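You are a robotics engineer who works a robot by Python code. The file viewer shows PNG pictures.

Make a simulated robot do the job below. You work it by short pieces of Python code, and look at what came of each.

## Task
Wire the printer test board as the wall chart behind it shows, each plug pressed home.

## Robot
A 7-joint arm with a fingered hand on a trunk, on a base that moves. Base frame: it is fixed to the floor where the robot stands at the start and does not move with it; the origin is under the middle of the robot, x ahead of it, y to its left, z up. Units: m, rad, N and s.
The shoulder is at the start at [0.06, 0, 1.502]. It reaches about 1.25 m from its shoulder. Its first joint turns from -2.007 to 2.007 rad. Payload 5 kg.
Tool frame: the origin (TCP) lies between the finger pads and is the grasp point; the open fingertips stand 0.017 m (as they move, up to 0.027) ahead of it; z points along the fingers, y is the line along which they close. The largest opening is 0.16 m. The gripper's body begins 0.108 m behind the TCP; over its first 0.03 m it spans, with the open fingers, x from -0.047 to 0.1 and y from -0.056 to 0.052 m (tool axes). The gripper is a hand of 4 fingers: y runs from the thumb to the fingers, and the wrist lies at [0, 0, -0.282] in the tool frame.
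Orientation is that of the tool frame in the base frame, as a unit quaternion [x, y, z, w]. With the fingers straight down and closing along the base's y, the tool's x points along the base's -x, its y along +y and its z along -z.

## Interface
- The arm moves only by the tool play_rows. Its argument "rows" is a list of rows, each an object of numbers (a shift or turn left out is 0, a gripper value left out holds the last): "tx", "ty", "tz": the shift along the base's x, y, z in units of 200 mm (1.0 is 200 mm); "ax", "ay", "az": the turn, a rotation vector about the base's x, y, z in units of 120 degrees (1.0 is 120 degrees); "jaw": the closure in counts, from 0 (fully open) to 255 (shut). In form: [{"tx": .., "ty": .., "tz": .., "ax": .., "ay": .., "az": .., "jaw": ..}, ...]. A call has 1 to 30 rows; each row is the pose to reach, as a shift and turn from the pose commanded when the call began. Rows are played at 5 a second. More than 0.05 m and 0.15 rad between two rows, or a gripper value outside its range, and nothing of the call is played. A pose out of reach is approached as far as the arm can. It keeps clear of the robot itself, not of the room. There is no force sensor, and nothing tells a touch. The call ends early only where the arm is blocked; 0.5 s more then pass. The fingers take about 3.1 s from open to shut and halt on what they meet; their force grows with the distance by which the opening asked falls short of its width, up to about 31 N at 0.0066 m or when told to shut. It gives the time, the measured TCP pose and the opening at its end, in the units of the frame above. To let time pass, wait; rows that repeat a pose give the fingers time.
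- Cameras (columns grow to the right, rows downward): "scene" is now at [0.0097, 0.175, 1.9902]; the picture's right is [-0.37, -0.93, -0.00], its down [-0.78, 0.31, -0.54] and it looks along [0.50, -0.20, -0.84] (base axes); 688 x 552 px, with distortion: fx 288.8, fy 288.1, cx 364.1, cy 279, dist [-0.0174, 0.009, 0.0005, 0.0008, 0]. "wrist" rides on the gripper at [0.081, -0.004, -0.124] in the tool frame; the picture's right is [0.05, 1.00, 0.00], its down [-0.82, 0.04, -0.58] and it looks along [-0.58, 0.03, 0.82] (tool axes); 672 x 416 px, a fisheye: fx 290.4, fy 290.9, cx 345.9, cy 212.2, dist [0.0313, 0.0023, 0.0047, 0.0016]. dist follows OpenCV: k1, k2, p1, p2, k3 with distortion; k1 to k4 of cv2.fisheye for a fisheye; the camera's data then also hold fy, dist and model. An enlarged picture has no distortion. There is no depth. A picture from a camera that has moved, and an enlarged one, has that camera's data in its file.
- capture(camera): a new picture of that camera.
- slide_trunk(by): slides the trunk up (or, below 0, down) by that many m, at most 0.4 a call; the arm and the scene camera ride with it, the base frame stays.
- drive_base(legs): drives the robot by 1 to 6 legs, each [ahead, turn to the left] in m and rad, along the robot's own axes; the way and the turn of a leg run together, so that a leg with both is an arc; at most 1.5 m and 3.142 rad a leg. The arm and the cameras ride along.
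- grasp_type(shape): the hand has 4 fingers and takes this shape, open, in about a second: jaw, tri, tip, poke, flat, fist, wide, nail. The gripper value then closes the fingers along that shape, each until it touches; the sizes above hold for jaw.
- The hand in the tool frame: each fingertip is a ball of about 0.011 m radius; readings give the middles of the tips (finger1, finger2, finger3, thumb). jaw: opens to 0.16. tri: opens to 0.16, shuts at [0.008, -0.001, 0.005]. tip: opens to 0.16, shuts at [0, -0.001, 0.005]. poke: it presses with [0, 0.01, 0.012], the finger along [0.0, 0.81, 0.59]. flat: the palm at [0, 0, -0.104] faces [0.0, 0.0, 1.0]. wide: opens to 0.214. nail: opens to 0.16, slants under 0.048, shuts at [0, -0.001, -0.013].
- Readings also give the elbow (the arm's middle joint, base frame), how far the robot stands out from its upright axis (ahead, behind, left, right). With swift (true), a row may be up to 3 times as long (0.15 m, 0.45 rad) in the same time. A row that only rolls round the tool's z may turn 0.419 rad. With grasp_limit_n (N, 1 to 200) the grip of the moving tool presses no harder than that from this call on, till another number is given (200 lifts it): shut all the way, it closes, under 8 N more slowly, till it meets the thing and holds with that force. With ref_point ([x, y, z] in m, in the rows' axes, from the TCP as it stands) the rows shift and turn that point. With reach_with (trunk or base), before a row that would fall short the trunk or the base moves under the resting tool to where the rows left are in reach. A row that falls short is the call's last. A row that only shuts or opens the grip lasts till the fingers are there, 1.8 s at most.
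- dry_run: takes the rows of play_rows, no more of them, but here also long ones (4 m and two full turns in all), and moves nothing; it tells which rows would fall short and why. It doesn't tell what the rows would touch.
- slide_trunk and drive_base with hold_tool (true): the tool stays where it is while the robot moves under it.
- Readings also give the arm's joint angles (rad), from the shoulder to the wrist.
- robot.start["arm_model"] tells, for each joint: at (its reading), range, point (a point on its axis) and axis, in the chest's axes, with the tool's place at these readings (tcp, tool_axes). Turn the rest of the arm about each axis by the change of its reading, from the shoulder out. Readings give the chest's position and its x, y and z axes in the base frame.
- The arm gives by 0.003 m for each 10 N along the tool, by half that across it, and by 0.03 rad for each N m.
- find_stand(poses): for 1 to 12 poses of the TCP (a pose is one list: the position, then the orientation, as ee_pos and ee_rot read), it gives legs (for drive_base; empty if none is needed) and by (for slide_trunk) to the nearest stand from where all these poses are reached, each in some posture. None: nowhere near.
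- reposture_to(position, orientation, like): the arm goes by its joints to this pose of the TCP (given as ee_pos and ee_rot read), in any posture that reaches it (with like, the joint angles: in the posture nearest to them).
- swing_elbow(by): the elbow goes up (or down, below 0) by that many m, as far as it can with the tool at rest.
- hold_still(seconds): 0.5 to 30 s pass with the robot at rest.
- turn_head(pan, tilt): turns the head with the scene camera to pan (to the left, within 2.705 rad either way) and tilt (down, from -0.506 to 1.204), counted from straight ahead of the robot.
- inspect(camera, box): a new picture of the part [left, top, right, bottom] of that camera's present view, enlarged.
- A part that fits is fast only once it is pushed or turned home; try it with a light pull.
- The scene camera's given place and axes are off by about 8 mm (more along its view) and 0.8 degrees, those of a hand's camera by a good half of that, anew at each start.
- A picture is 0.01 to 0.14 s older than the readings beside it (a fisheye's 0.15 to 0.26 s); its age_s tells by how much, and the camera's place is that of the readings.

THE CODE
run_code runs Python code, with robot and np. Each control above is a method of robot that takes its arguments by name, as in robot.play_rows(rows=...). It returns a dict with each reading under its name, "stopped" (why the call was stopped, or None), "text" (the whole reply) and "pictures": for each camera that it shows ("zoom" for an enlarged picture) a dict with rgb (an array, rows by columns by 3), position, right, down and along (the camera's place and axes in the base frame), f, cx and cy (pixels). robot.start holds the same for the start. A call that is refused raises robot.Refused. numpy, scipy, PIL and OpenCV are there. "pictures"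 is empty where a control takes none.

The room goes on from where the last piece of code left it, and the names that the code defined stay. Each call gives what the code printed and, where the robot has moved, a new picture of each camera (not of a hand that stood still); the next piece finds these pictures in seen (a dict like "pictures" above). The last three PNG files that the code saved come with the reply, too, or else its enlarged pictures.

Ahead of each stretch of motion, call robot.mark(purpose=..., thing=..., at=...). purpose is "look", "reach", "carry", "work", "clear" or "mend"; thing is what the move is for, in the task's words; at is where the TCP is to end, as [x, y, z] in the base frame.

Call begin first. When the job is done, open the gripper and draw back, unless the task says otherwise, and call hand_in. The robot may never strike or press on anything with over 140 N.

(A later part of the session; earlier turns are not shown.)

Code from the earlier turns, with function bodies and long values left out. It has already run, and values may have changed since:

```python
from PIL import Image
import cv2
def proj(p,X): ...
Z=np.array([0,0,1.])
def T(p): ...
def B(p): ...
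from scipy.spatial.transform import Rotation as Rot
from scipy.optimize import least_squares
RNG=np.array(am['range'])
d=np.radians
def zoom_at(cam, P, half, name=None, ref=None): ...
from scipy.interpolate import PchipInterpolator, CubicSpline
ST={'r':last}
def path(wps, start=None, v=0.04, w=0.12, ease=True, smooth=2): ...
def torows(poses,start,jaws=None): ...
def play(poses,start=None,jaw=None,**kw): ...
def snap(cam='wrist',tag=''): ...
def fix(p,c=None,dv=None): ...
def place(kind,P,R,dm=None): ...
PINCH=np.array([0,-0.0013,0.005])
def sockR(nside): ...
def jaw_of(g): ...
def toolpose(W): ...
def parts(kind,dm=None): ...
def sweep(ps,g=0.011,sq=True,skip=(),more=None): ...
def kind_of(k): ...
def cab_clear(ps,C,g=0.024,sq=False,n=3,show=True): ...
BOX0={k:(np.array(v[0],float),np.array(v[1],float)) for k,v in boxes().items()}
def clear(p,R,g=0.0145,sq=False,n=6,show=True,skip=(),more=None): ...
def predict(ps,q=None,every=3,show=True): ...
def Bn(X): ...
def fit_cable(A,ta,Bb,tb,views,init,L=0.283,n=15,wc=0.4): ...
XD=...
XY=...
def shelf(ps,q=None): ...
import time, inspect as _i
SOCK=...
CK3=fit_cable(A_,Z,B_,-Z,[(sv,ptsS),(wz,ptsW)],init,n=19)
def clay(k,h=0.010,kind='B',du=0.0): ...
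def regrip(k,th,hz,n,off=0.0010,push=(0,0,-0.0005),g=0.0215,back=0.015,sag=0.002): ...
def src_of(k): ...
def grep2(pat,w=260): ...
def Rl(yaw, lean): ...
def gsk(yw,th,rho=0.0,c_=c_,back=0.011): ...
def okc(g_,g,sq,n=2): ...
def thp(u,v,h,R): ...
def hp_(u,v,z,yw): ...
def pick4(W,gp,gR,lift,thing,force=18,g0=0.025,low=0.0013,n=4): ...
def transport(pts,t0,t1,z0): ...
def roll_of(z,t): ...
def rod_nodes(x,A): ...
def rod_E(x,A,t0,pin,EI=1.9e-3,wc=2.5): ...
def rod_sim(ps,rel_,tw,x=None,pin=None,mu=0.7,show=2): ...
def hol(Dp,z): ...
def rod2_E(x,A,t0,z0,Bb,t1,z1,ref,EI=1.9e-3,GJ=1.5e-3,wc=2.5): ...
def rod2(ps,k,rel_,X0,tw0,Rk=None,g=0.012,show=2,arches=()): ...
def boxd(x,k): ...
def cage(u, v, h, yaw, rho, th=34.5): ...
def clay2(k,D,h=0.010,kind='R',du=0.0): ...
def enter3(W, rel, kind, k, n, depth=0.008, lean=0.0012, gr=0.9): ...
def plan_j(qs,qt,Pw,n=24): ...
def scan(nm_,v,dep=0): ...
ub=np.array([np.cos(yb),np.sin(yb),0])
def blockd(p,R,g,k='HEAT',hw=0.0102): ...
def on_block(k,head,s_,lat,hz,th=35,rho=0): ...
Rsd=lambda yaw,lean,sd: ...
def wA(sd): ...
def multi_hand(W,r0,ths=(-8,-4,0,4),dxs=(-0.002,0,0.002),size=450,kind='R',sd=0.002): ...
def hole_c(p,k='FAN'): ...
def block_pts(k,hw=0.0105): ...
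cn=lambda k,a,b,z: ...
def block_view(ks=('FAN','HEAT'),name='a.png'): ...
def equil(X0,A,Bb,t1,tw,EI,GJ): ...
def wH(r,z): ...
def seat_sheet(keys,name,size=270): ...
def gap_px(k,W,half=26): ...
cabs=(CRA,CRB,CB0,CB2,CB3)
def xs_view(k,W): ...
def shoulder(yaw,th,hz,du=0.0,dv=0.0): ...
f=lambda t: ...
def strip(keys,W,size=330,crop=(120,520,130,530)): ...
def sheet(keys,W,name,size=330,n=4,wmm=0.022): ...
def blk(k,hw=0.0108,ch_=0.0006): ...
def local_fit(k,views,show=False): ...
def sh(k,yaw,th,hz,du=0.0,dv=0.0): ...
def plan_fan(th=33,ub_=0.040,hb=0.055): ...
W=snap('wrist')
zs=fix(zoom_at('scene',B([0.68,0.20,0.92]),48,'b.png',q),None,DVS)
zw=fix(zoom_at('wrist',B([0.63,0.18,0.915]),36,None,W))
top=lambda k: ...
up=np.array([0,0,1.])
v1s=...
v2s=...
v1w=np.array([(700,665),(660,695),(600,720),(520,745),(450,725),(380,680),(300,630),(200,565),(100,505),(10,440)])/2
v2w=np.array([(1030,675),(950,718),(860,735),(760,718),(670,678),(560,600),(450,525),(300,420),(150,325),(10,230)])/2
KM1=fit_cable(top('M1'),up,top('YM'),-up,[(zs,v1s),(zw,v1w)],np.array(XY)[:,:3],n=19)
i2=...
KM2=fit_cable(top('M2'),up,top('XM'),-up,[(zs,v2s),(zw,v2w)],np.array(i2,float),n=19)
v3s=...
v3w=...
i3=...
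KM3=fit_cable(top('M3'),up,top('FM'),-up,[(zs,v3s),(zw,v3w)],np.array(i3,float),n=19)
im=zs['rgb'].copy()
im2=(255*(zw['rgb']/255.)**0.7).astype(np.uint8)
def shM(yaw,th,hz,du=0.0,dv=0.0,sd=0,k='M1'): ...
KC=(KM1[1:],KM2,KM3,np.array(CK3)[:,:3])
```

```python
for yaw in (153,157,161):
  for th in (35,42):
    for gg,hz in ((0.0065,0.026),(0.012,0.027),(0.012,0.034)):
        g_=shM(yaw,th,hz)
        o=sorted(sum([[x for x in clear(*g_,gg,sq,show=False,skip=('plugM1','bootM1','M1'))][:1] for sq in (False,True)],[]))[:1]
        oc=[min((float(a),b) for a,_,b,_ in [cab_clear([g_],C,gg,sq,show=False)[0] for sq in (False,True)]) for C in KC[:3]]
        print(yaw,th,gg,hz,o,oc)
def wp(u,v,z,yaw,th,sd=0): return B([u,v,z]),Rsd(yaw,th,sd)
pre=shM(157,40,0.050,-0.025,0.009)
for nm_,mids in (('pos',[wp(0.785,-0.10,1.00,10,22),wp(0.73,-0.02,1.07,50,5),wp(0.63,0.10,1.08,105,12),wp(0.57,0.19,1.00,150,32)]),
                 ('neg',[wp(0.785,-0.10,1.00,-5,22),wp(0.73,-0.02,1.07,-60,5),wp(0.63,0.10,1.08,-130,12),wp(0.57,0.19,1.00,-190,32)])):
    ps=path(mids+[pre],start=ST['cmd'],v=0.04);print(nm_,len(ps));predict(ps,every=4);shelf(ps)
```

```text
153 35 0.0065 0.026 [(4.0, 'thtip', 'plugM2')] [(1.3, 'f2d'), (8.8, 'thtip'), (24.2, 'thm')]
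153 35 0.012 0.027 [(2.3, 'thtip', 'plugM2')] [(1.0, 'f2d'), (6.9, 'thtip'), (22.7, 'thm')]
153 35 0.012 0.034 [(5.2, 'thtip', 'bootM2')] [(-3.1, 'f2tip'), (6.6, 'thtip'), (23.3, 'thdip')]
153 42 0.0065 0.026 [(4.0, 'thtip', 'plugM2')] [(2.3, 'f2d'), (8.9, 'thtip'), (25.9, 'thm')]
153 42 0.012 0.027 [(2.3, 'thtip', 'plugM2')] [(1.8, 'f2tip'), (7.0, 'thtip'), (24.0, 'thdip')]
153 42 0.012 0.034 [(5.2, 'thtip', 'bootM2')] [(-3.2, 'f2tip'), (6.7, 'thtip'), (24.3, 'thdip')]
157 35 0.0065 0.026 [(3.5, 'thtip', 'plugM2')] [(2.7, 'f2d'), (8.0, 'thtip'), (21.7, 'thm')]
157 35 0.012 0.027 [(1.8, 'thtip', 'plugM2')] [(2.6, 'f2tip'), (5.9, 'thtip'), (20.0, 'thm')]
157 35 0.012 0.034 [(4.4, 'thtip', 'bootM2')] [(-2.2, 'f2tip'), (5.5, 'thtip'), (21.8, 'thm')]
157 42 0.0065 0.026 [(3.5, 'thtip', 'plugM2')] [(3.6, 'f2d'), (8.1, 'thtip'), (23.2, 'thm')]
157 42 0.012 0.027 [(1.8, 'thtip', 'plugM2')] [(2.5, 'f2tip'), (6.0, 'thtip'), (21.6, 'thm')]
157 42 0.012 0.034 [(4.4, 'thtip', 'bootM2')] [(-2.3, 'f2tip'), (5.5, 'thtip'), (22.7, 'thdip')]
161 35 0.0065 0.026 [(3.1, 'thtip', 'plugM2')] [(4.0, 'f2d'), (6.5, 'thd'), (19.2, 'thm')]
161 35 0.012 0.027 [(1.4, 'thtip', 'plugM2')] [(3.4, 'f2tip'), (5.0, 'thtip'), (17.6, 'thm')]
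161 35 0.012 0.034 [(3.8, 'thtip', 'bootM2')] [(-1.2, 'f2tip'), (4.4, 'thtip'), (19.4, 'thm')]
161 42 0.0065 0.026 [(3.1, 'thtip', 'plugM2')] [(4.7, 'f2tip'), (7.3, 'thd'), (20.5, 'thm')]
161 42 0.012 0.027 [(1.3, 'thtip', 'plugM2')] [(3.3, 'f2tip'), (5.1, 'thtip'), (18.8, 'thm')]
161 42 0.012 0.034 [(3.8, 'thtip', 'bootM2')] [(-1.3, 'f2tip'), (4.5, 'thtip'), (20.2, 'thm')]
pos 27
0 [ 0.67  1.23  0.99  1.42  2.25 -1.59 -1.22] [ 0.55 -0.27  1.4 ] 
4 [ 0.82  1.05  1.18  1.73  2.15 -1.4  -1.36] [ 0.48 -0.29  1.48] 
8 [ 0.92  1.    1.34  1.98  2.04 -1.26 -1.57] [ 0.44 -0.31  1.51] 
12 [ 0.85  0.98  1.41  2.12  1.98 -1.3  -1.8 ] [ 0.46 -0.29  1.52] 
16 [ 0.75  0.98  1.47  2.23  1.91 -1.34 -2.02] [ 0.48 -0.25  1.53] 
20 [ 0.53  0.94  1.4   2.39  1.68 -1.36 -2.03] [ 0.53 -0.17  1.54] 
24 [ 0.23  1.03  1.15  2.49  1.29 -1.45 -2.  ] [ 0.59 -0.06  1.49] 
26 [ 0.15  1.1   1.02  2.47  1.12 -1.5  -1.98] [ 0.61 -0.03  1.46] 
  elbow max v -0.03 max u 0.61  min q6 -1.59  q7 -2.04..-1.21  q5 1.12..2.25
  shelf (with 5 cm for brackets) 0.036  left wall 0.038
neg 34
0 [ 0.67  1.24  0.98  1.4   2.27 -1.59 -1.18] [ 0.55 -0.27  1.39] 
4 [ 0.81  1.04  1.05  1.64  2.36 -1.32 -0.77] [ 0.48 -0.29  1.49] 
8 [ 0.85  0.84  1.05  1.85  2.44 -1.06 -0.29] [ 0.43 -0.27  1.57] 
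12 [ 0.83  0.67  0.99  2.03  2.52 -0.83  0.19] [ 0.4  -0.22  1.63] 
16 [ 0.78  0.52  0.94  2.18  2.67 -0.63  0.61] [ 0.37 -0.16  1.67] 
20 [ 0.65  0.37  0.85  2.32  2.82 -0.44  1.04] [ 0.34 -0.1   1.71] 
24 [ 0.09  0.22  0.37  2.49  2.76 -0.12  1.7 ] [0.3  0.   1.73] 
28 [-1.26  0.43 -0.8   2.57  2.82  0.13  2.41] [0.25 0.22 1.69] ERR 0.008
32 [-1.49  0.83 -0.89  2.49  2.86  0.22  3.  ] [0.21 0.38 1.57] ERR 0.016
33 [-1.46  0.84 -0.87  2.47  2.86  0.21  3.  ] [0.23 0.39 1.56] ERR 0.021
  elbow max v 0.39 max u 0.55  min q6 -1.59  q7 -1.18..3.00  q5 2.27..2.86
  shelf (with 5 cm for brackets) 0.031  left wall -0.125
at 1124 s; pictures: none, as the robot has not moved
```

```python
YW,TH=158,38
pre=shM(YW,TH,0.045,-0.028,0.011)
mids=[wp(0.782,-0.10,1.00,10,20),wp(0.725,-0.035,1.06,48,3),wp(0.63,0.085,1.068,103,12),wp(0.573,0.19,0.995,150,32)]
ps=path(mids+[pre],start=ST['cmd'],v=0.04);print(len(ps))
qq=predict(ps,every=4);shelf(ps);sweep(ps,0.014,False)
for C in list(cabs)+list(KC): cab_clear(ps,C,0.014,False,n=1)
predict([shM(YW,TH,0.026)],q=qq)
print(robot.dry_run(rows=torows(ps,ST['cmd'],[None]*len(ps)))['text'][:600])
```

```text
28
0 [ 0.67  1.23  0.99  1.41  2.25 -1.59 -1.22] [ 0.55 -0.27  1.4 ] 
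4 [ 0.84  1.06  1.17  1.75  2.14 -1.36 -1.33] [ 0.48 -0.3   1.48] 
8 [ 0.97  1.01  1.33  2.    2.03 -1.21 -1.54] [ 0.43 -0.33  1.51] 
12 [ 0.9   0.99  1.39  2.13  1.96 -1.26 -1.77] [ 0.45 -0.3   1.52] 
16 [ 0.79  0.98  1.44  2.23  1.91 -1.31 -1.98] [ 0.48 -0.26  1.53] 
20 [ 0.59  0.94  1.4   2.37  1.72 -1.33 -2.02] [ 0.52 -0.19  1.54] 
24 [ 0.31  0.99  1.23  2.48  1.42 -1.4  -2.02] [ 0.57 -0.09  1.51] 
27 [ 0.16  1.1   1.03  2.47  1.12 -1.46 -2.  ] [ 0.61 -0.04  1.46] 
  elbow max v -0.04 max u 0.61  min q6 -1.59  q7 -2.02..-1.20  q5 1.12..2.25
  shelf (with 5 cm for brackets) 0.046  left wall 0.042
  min clearance [((22.2, 'f1tip', 'leftwall'), 27), ((25.8, 'f1tip', 'leftwall'), 26), ((35.1, 'f1tip', 'leftwall'), 25)]
  cable [(np.float64(42.7), 0, 'f2tip', [0.745, -0.161, 0.948])]
  cable [(np.float64(34.7), 0, 'thtip', [0.747, -0.108, 0.931])]
  cable [(np.float64(35.4), 13, 'thtip', [0.646, 0.038, 1.012])]
  cable [(np.float64(45.4), 0, 'thtip', [0.746, -0.051, 0.931])]
  cable [(np.float64(50.0), 10, 'thtip', [0.675, -0.009, 0.996])]
  cable [(np.float64(22.7), 27, 'f2tip', [0.626, 0.201, 0.928])]
  cable [(np.float64(33.9), 27, 'thtip', [0.625, 0.162, 0.921])]
  cable [(np.float64(41.6), 27, 'thdip', [0.599, 0.133, 0.932])]
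  cable [(np.float64(84.6), 27, 'thdip', [0.615, 0.09, 0.941])]
0 [ 0.2   1.12  0.98  2.43  1.05 -1.43 -2.04] [ 0.61 -0.05  1.45] 
  elbow max v -0.05 max u 0.61  min q6 -1.43  q7 -2.04..-2.04  q5 1.05..1.05
every row is in reach
fingertips at the last pose, as now bent (base frame): [[0.656, 0.217, 0.929], [0.633, 0.107, 0.93], [0.696, 0.192, 0.966], [0.611, 0.073, 0.933]]
at 1124 s; pictures: scene, wrist
```

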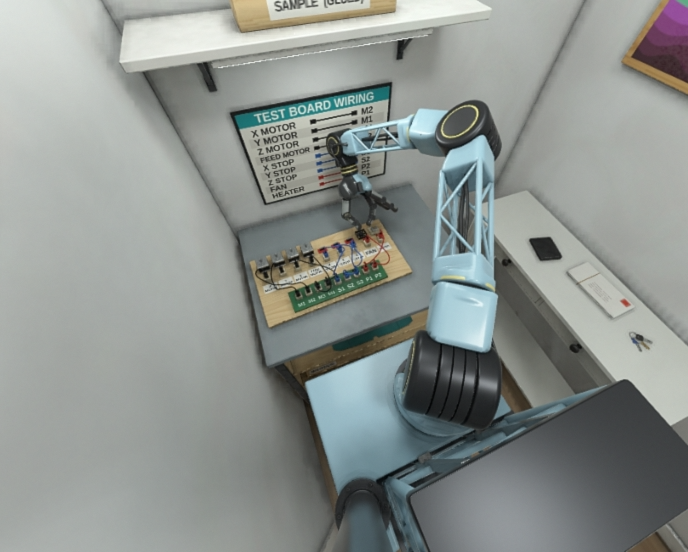

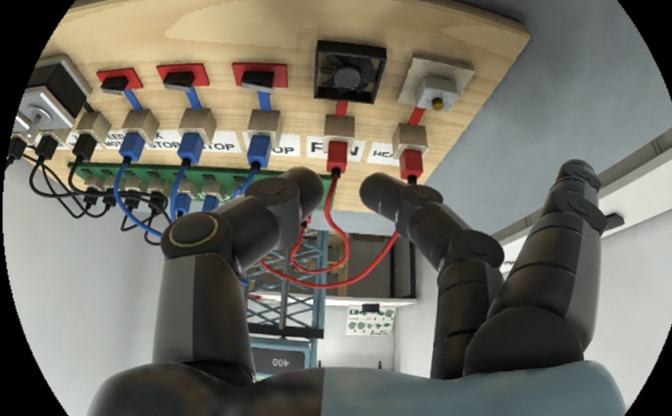

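```python
pre=shM(YW,TH,0.047,-0.030,0.007)
ps=path(mids+[pre],start=ST['cmd'],v=0.04)
robot.mark(purpose='reach',thing='M1 plug',at=[float(x) for x in shM(YW,TH,0.03)[0]])
r=play(ps,start=ST['cmd'],jaw=jaw_of(0.013))
W=snap('wrist');Image.fromarray(xs_view('M1',W)).save('a.png')
sheet(['M1','M2','M3','M4','S1','S2','S3','P1','P2','XM','YM','ZM'],W,'b.png')
z2=zoom_at('scene',B(SOCK['M1'])+Z*0.025,45,'c.png')
```

```text
t 1129.9 stop None uvz [0.5873 0.2063 0.9381] gap 0.0121 q [0.15, 1.068, 1.009, 2.485, 1.136, -1.429, -1.986] elbow [ 0.6  -0.03  1.47] chest z 1.2517
 err mm [-2.4  0.3 -0.2] rot [-0.0012  0.0058 -0.0012]
pinch by reading [-33.7   7.4  47. ] block back edge px [364. 292.]
at 1130 s; pictures: scene, wrist, a.png, b.png, c.png
```

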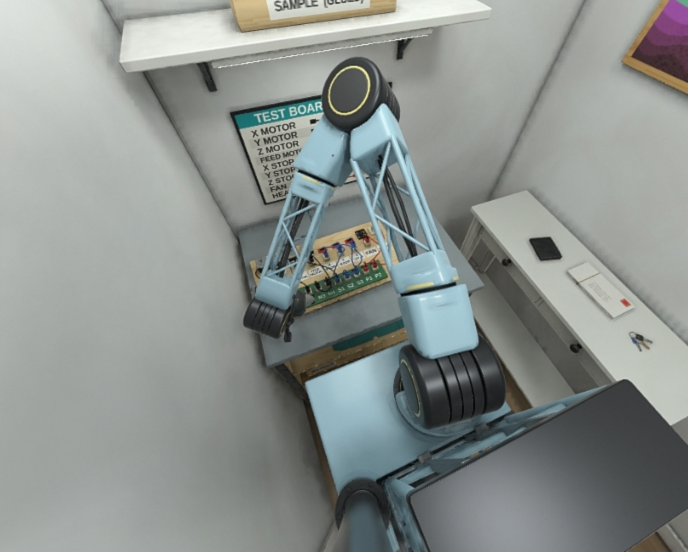

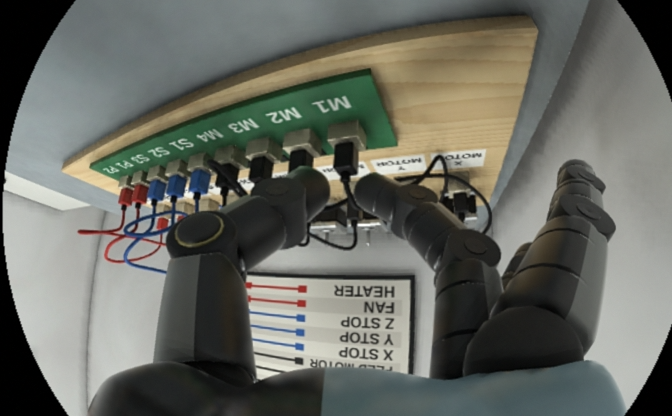

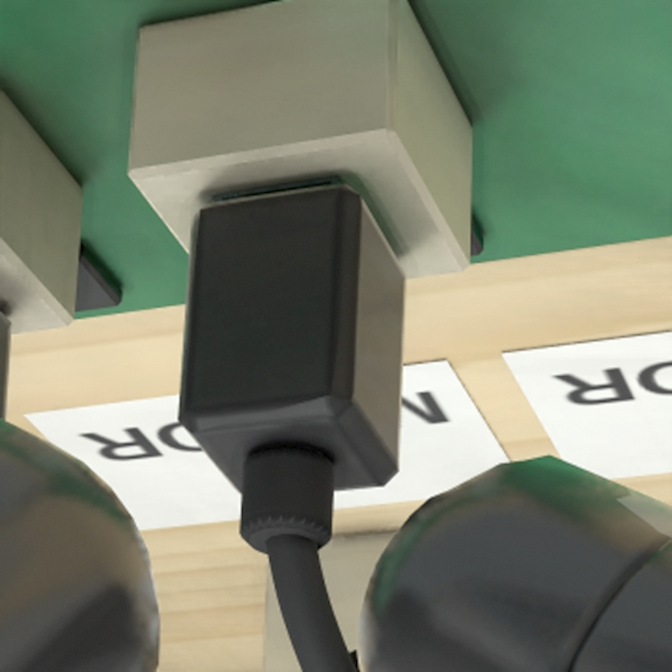

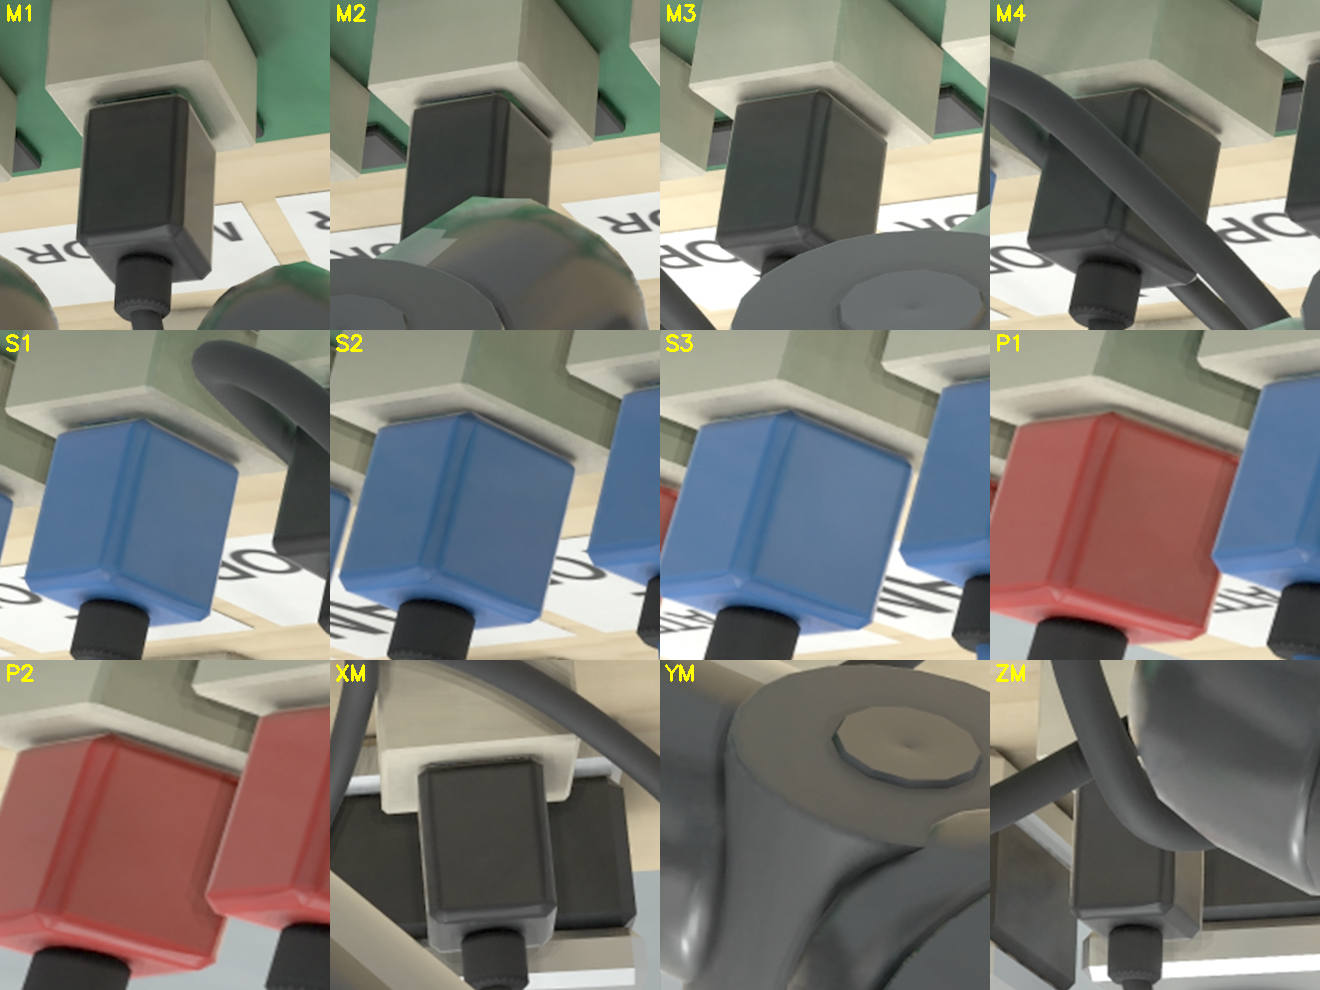

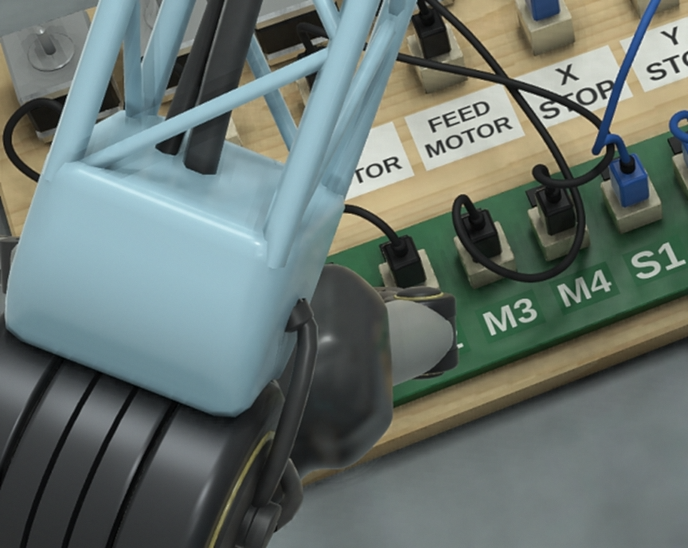

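```python
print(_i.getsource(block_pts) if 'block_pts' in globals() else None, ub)
vb=np.array([-ub[1],ub[0],0])
def corners(k,hu=0.0103,hv=0.0103): return {n_:SOCK[k]+a*hu*ub+b*hv*vb for n_,(a,b) in dict(FR=(-1,-1),FL=(-1,1),BL=(1,1),BR=(1,-1)).items()}
za=fix(zoom_at('wrist',B(SOCK['M1'])+Z*0.006,26,None,W));im=(255*(za['rgb']/255.)**0.7).astype(np.uint8)
im=cv2.resize(im,None,fx=1.5,fy=1.5,interpolation=cv2.INTER_CUBIC)
for n_,X in corners('M1').items():
    pt=proj(za,B(X));print(n_,np.round(pt));cv2.circle(im,(int(pt[0]*1.5),int(pt[1]*1.5)),3,(0,255,0),-1)
for pt in proj(za,place(kind_of('M1'),B(SOCK['M1']),sockR('R'))[0]): cv2.circle(im,(int(pt[0]*1.5),int(pt[1]*1.5)),2,(255,255,0),-1)
Image.fromarray(im).save('a.png');print(za['f'],np.linalg.norm(za['position']-B(SOCK['M1'])),BOX0['M1'])
```

```text
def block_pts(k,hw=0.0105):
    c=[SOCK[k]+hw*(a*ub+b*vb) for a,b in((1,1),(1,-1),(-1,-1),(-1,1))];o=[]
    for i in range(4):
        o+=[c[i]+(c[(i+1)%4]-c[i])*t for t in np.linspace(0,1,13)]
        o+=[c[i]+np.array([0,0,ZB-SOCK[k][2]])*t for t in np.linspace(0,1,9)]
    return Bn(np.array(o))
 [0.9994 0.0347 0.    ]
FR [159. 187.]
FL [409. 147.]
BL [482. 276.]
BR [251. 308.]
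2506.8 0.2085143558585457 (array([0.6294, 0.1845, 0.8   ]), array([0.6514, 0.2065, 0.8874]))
at 1130 s; pictures: a.png
```

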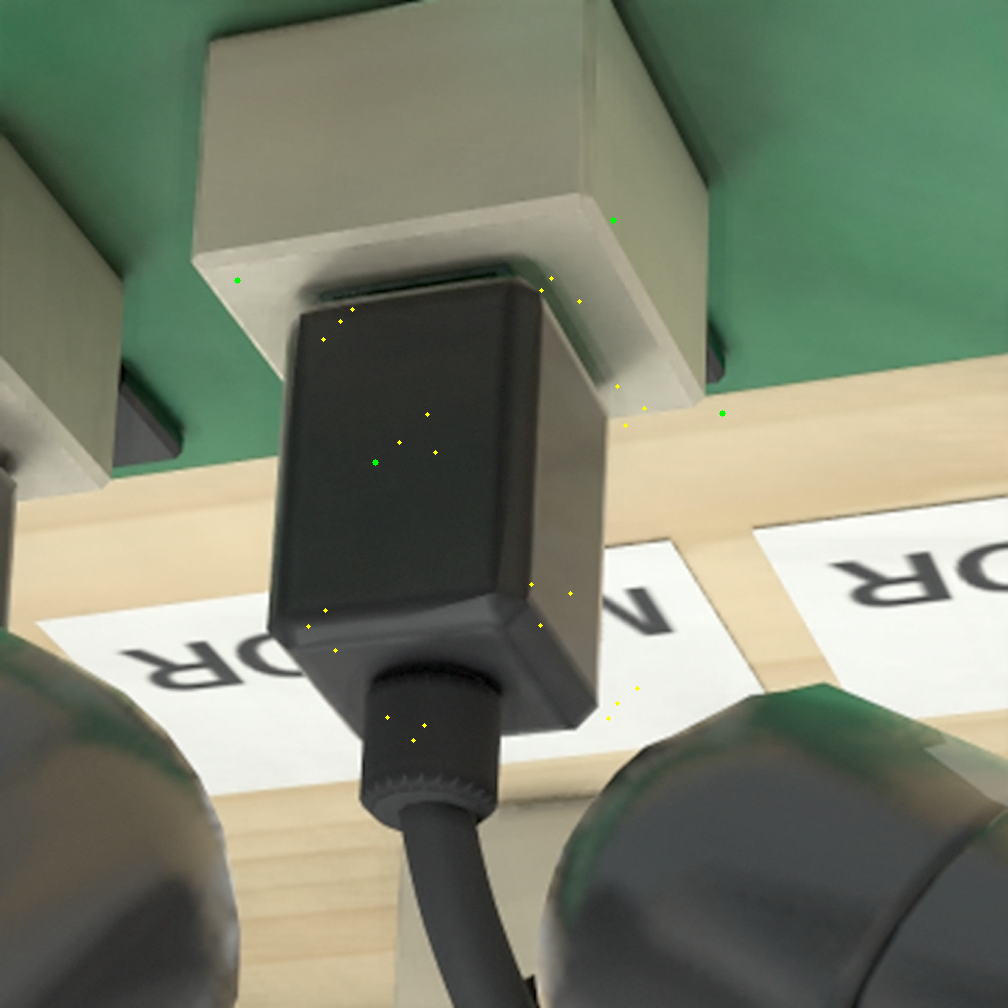

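```python
obs=[('M1','FR',(193,262)),('M1','FL',(583,194)),('M1','BL',(705,400)),('M2','BL',(108,485))]
def res(x,hw=0.011):
    o=[]
    for k,n_,uv in obs: o+=list((proj(za,B(corners(k,hw,hw)[n_]+x))-np.array(uv)/1.5)/2.0)
    return np.r_[o,x/np.array([0.003,0.003,0.0012])]
for hw in (0.0105,0.011):
    s_=least_squares(res,np.zeros(3),x_scale=0.001,args=(hw,));print(hw,'block seems shifted by',np.round(s_.x*1000,1),np.round(s_.fun,1))
P_,R_=toolpose(W);pin=T(P_+R_@PINCH)-SOCK['M1'];print('pinch rel. real block',np.round((pin-s_.x)*1000,1),'commanded (-30,7,47)')
print('rot diff',np.round(np.degrees(T(Rot.from_matrix(R_@ST['cmd'][1].T).as_rotvec())),2))
```

```text
0.0105 block seems shifted by [-3.2 -0.7  0.7] [ 1.7 -0.7  0.9  1.1 -1.3 -0.2 -1.6 -0.4 -1.1 -0.2  0.6]
0.011 block seems shifted by [-0.7 -1.8 -0.8] [-2.6 -1.   0.7  0.1 -0.2  0.9  2.4  0.2 -0.2 -0.6 -0.7]
pinch rel. real block [-33.    9.2  47.8] commanded (-30,7,47)
rot diff [-0.05  0.26 -0.17]
at 1130 s; pictures: none, as the robot has not moved
```

```python
c0=ST['cmd'];OU,OV=0.0010,-0.0012
seq=[(0.043,-0.022,0.006),(0.038,-0.013,0.004),(0.034,-0.006,0.002),(0.0325,-0.003,0.001)]
ps=[shM(YW,TH,hz,du+OU,dv+OV) for hz,du,dv in seq]
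r=play(ps,start=c0,jaw=jaw_of(0.012))
W=snap('wrist')
def show_fit(k,W,name,half=26):
    za=fix(zoom_at('wrist',B(SOCK[k])+Z*0.010,half,None,W));im=(255*(za['rgb']/255.)**0.7).astype(np.uint8)
    im=cv2.resize(im,None,fx=1.5,fy=1.5,interpolation=cv2.INTER_CUBIC)
    for n_,X in corners(k,0.0107,0.0107).items():
        pt=proj(za,B(X));cv2.circle(im,(int(pt[0]*1.5),int(pt[1]*1.5)),3,(0,255,0),-1)
    P_,R_=toolpose(W);pt=proj(za,P_+R_@PINCH);cv2.circle(im,(int(pt[0]*1.5),int(pt[1]*1.5)),4,(255,0,0),-1)
    print('pinch by picture reading',np.round((T(P_+R_@PINCH)-SOCK[k])*1000,1))
    Image.fromarray(im).save(name);return za
za=show_fit('M1',W,'a.png')
sheet(['M1','M2','XM','YM'],W,'b.png')
```

```text
t 1131.1 stop None uvz [0.6172 0.1978 0.9229] gap 0.0121 q [0.185, 1.094, 0.972, 2.438, 1.079, -1.4, -2.037] elbow [ 0.6  -0.05  1.46] chest z 1.2542
 err mm [-0.5 -1.  -0.9] rot [-0.0023  0.0078 -0.0039]
pinch by picture reading [-3.2 -0.3 33.2]
at 1131 s; pictures: scene, wrist, a.png, b.png
```

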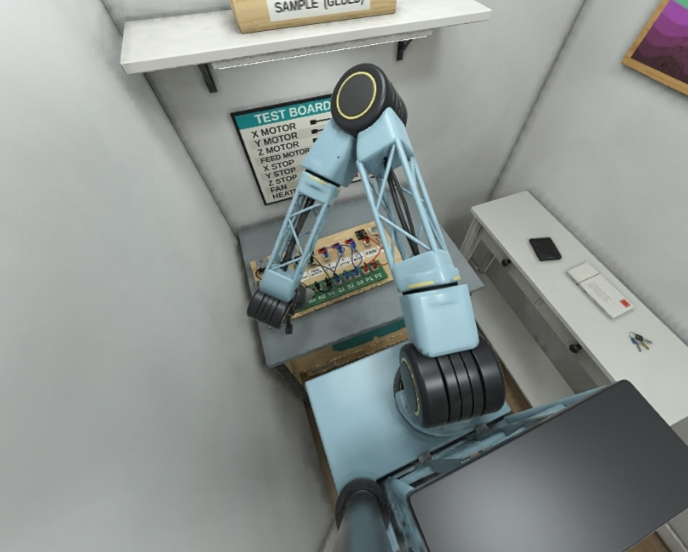

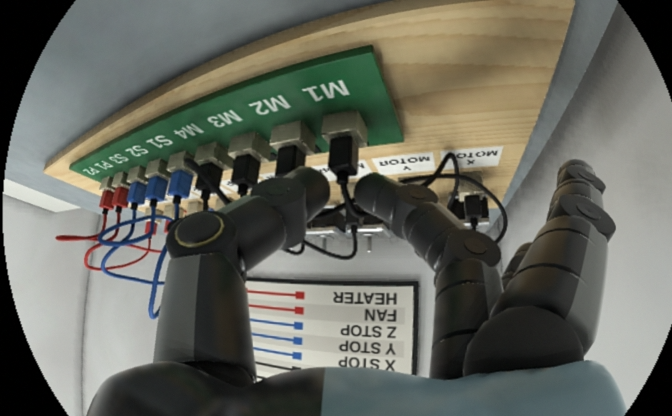

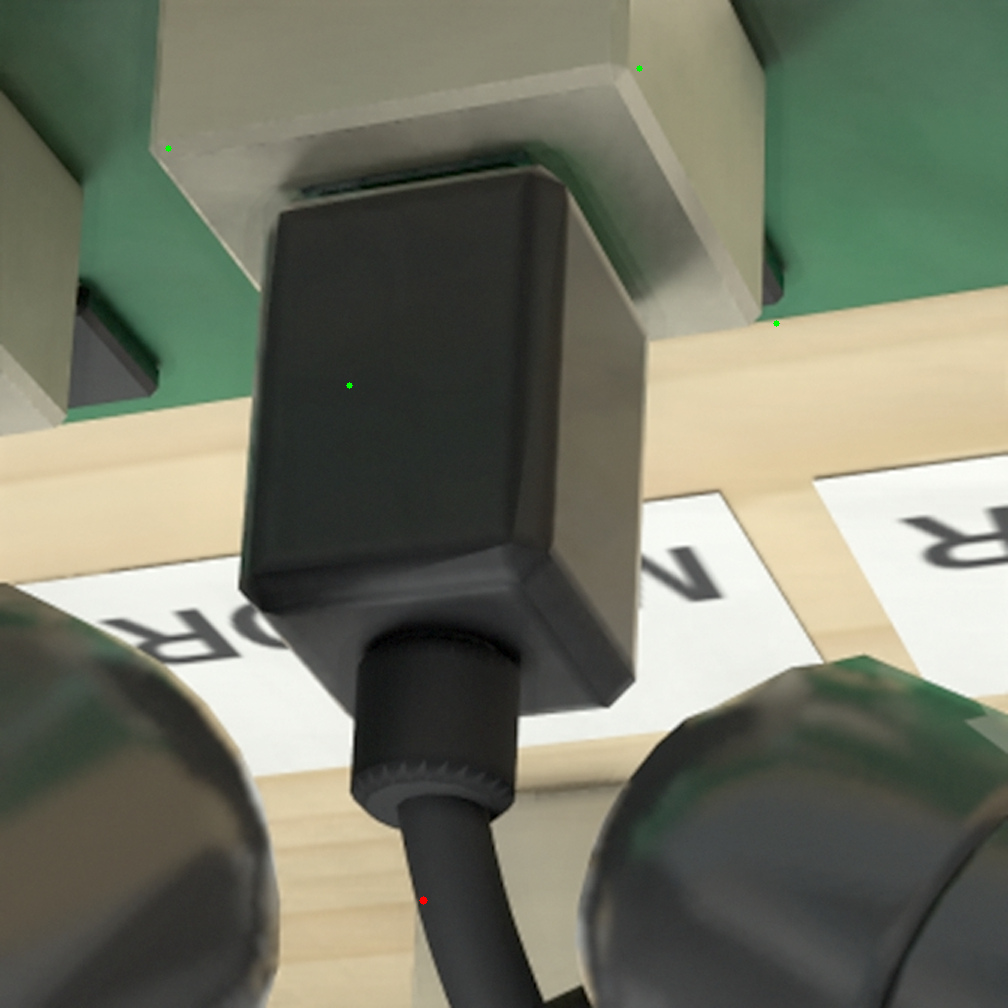

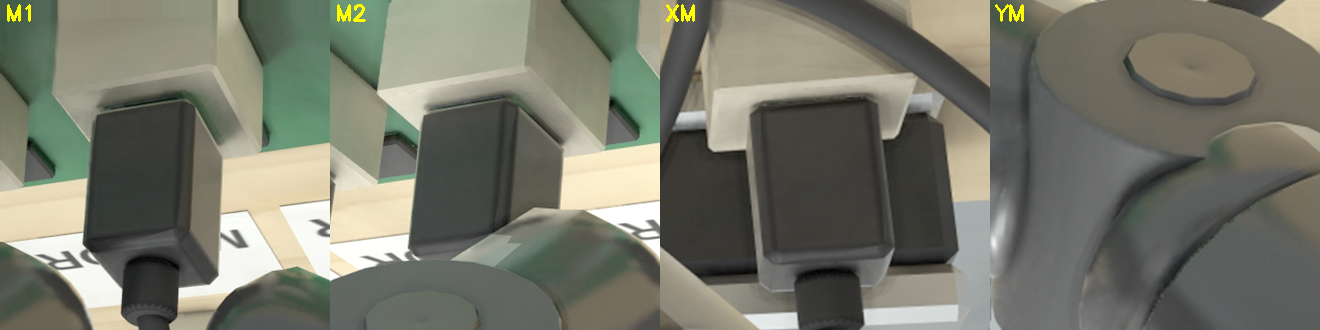

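```python
c0=ST['cmd'];OU,OV=0.0012,-0.0010
robot.mark(purpose='work',thing='M1 plug',at=[float(x) for x in shM(YW,TH,0.026)[0]])
seq=[(0.0315,-0.001,0.0003,0.009),(0.030,0,0,0.0065),(0.028,0,0,0.0065),(0.026,0,0,0.0065),(0.024,0,0,0.0065),(0.023,0,0,0.0065)]
ps=[shM(YW,TH,hz,du+OU,dv+OV) for hz,du,dv,g in seq]
r=play(ps,start=c0,jaw=[jaw_of(x[3]) for x in seq],grasp_limit_n=24)
W=snap('wrist');za=show_fit('M1',W,'a.png');sheet(['M1','M2','XM','YM'],W,'b.png');print(r['fingertips'])
```

```text
t 1132.8 stop None uvz [0.6192 0.1978 0.9159] gap 0.0063 q [0.178, 1.107, 0.953, 2.431, 1.059, -1.398, -2.028] elbow [ 0.61 -0.04  1.46] chest z 1.254
 err mm [-1.7 -0.2  1.6] rot [-0.0012  0.0058 -0.0012]
pinch by picture reading [-1.8 -2.8 24.8]
[[0.0306, 0.1224, -0.0134], [0.0005, 0.0163, 0.0076], [-0.0293, 0.1256, -0.0147], [-0.001, -0.0166, 0.0052]]
at 1133 s; pictures: scene, wrist, a.png, b.png
```

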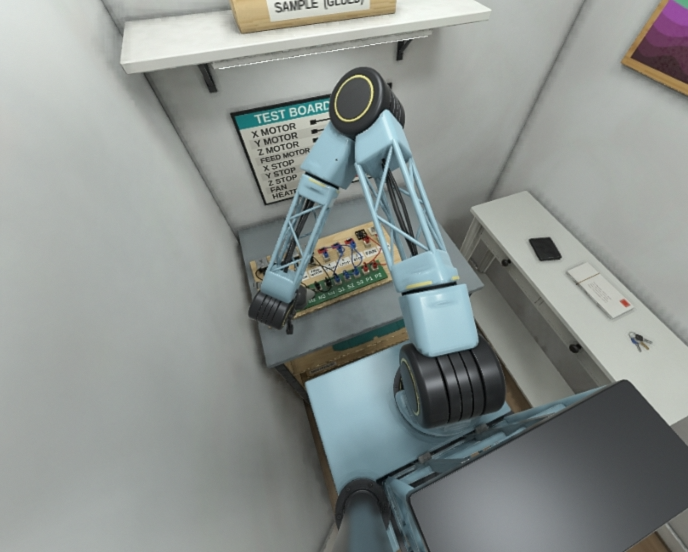

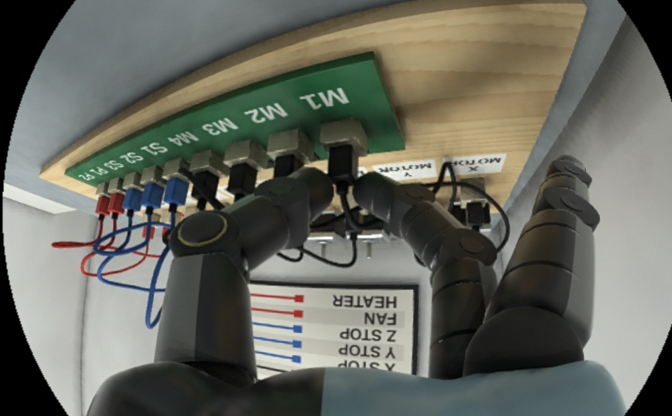

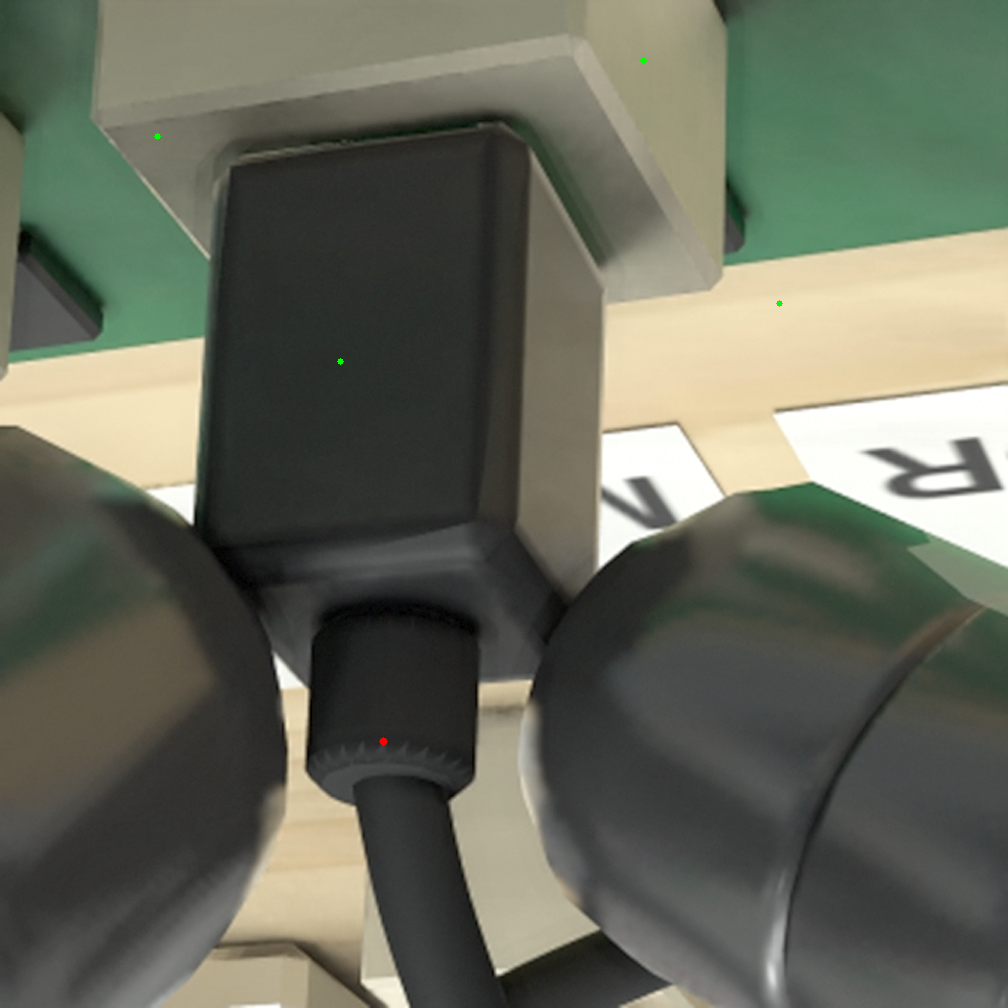

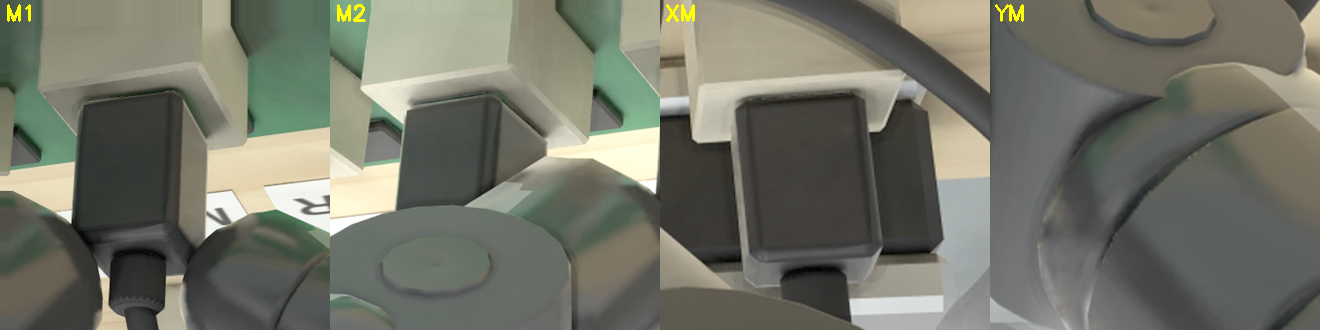

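```python
c0=ST['cmd'];OU,OV=0.0014,-0.0013
seq=[(0.0225,0,0,0.003),(0.0215,0,0,0.003),(0.0205,0,0,0.003),(0.0195,0,0,0.003),(0.019,0,0,0.003)]
ps=[shM(YW,TH,hz,du+OU,dv+OV) for hz,du,dv,g in seq]
r=play(ps,start=c0,jaw=[jaw_of(x[3]) for x in seq],grasp_limit_n=24)
W=snap('wrist');za=show_fit('M1',W,'a.png');sheet(['M1','M2','XM','YM'],W,'b.png');print(r['fingertips'])
```

```text
t 1134.5 stop None uvz [0.6198 0.1982 0.9165] gap 0.0073 q [0.175, 1.105, 0.951, 2.428, 1.061, -1.398, -2.032] elbow [ 0.61 -0.04  1.45] chest z 1.2535
 err mm [-1.3  0.5  6.2] rot [-0.0001  0.0039  0.0014]
pinch by picture reading [-0.9  0.5 26.5]
[[0.0302, 0.1132, -0.0051], [0.0003, 0.0106, 0.0055], [-0.0299, 0.1089, -0.0029], [0.0, -0.014, 0.0034]]
at 1134 s; pictures: scene, wrist, a.png, b.png
```

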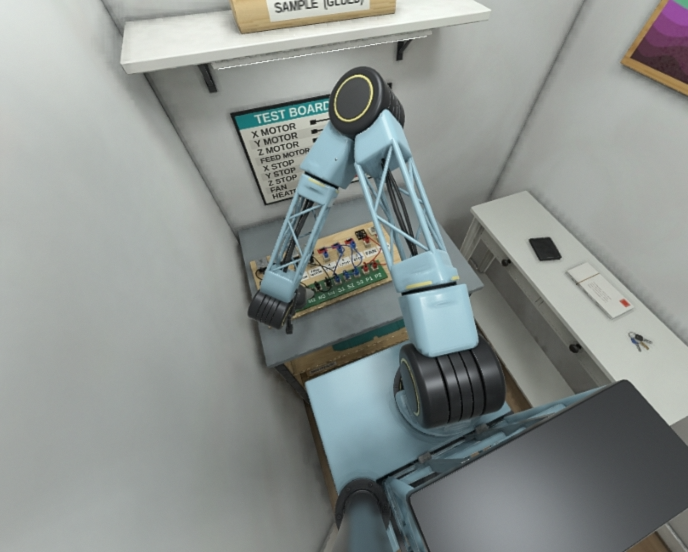

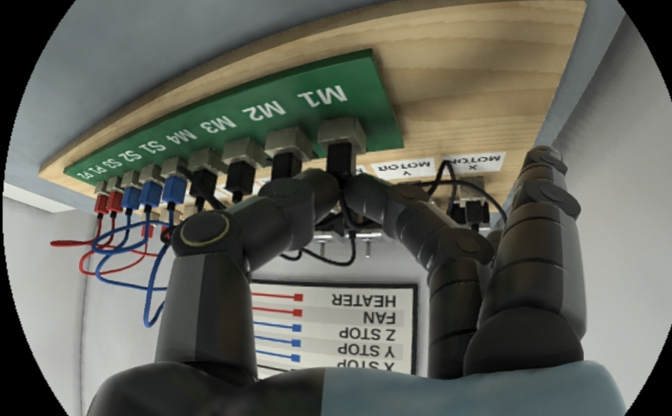

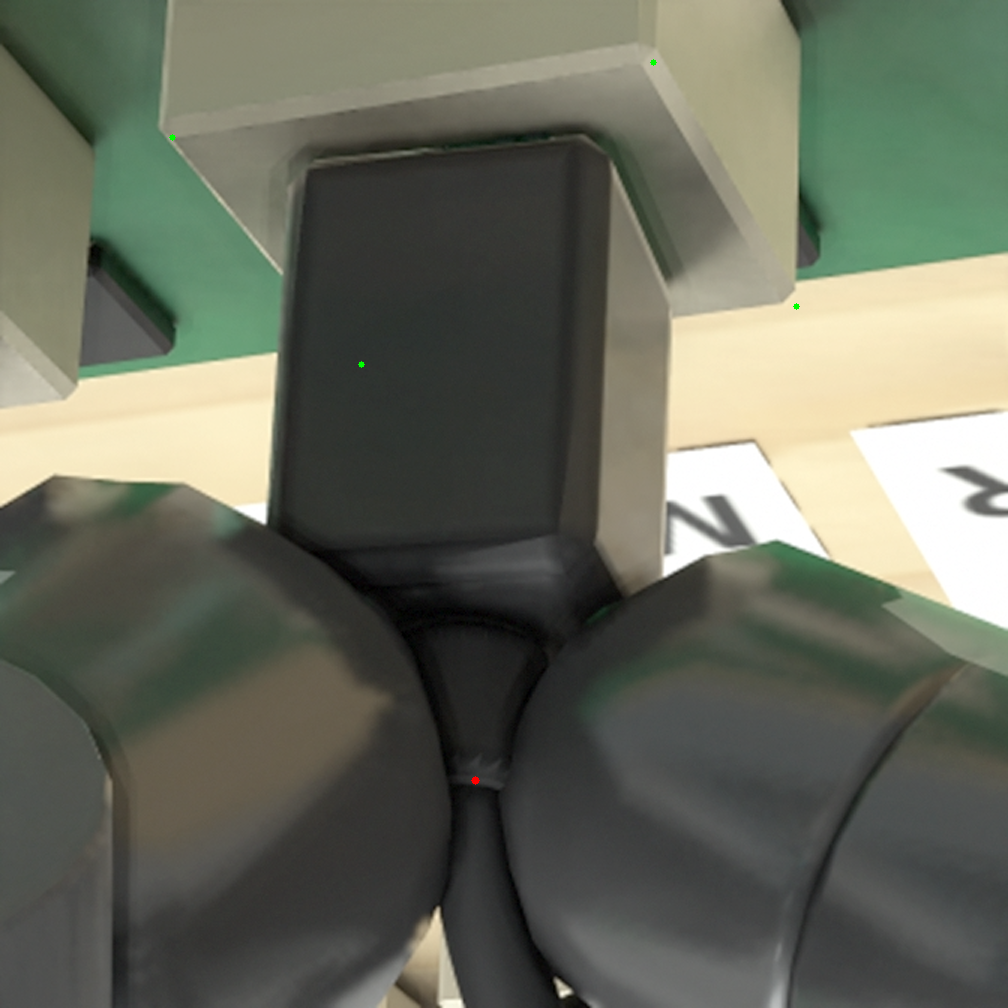

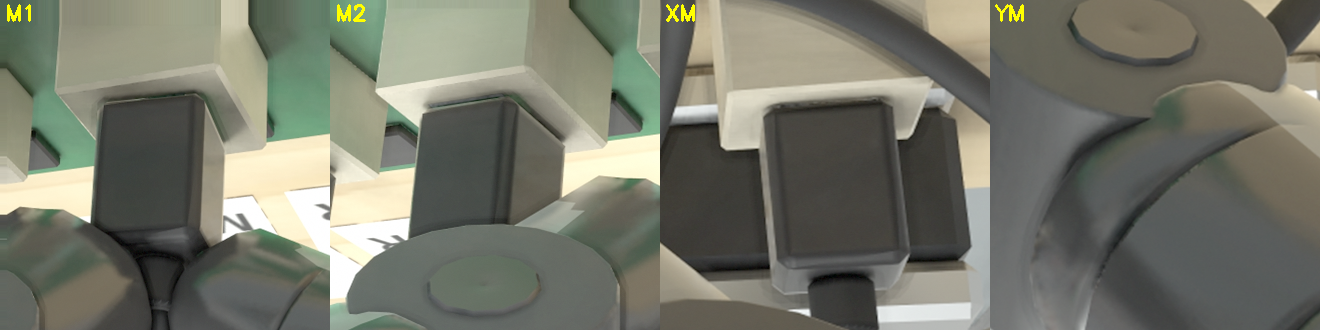

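```python
pv=parts(kind_of('M1'),None)[0];print(np.round(pv*1000,1).tolist());print(np.round(T(sockR('R').T).T,3))
def fit_block(za,obs,k,hw=0.0107):
    def res(x):
        o=[]
        for n_,uv in obs: o+=list((proj(za,B(corners(k,hw,hw)[n_]+x))-np.array(uv)/1.5)/2.0)
        return np.r_[o,x/np.array([0.003,0.003,0.0012])]
    s_=least_squares(res,np.zeros(3),x_scale=0.001);print('block',np.round(s_.x*1000,1),np.round(s_.fun,1));return s_.x
xb=fit_block(za,[('FR',(163,131)),('FL',(642,47)),('BL',(798,294))],'M1')
base_im=cv2.resize((255*(za['rgb']/255.)**0.5).astype(np.uint8),None,fx=1.5,fy=1.5,interpolation=cv2.INTER_CUBIC)
ims=[]
for yw in (0,-6):
    im=base_im.copy();Rp=Rot.from_rotvec(Z*d(yw)).as_matrix()@sockR('R')
    for pt in proj(za,place(kind_of('M1'),B(SOCK['M1']+xb),Rp)[0]): cv2.circle(im,(int(pt[0]*1.5),int(pt[1]*1.5)),3,(255,255,0),-1)
    ims.append(im[:750,120:840])
Image.fromarray(np.hstack(ims)).save('a.png')
```

```text
[[-19.9, -5.8, -5.6], [-18.3, -7.4, -5.6], [-18.3, -5.8, -7.1], [-19.9, -5.8, 5.6], [-18.3, -7.4, 5.6], [-18.3, -5.8, 7.1], [-19.9, 5.8, -5.6], [-18.3, 7.4, -5.6], [-18.3, 5.8, -7.1], [-19.9, 5.8, 5.6], [-18.3, 7.4, 5.6], [-18.3, 5.8, 7.1], [0.0, -5.8, -5.6], [-1.6, -7.4, -5.6], [-1.6, -5.8, -7.1], [0.0, -5.8, 5.6], [-1.6, -7.4, 5.6], [-1.6, -5.8, 7.1], [0.0, 5.8, -5.6], [-1.6, 7.4, -5.6], [-1.6, 5.8, -7.1], [0.0, 5.8, 5.6], [-1.6, 7.4, 5.6], [-1.6, 5.8, 7.1]]
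[[ 0.     0.999  0.035]
 [ 0.     0.035 -0.999]
 [-1.     0.     0.   ]]
block [-1.3  0.1  0.2] [-0.1 -1.7  1.9  0.7 -2.   1.  -0.4  0.   0.2]
at 1134 s; pictures: a.png
```

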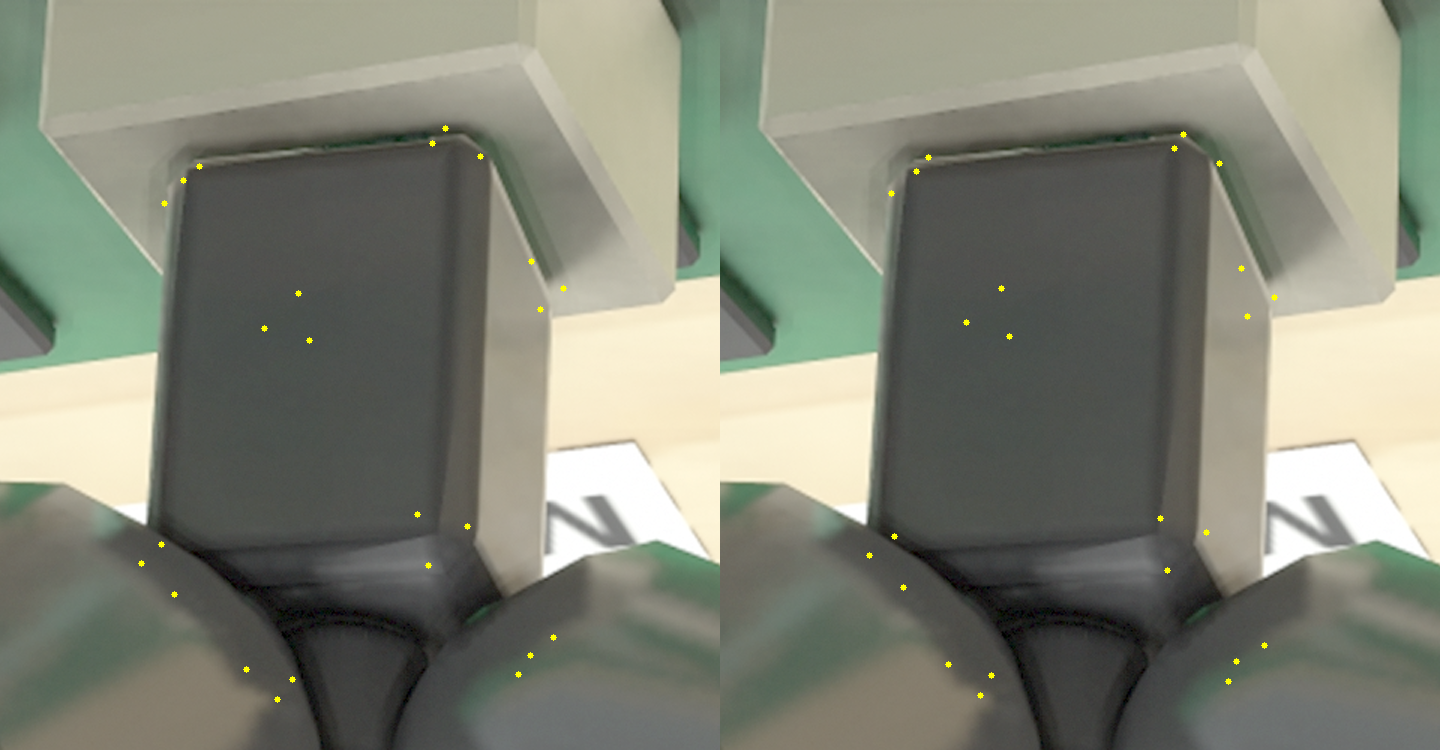

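```python
c0=ST['cmd']
ps=[shM(y_,TH,0.019,OU,OV+0.0002) for y_ in (160,162,164,164.5)]
r=play(ps,start=c0)
W=snap('wrist');za=show_fit('M1',W,'a.png');sheet(['M1','M2','XM','YM'],W,'b.png');print(r['fingertips'])
```

```text
t 1135.5 stop None uvz [0.6187 0.1981 0.9159] gap 0.0073 q [0.201, 1.091, 0.937, 2.466, 0.972, -1.361, -2.082] elbow [ 0.6  -0.06  1.46] chest z 1.2523
 err mm [-2.2  0.5  5.6] rot [ 0.0004 -0.0023 -0.0071]
pinch by picture reading [-1.5 -0.9 25.6]
[[0.0301, 0.1187, -0.01], [0.0003, 0.0106, 0.0055], [-0.0302, 0.1146, -0.0069], [0.0, -0.014, 0.0034]]
at 1135 s; pictures: scene, wrist, a.png, b.png
```

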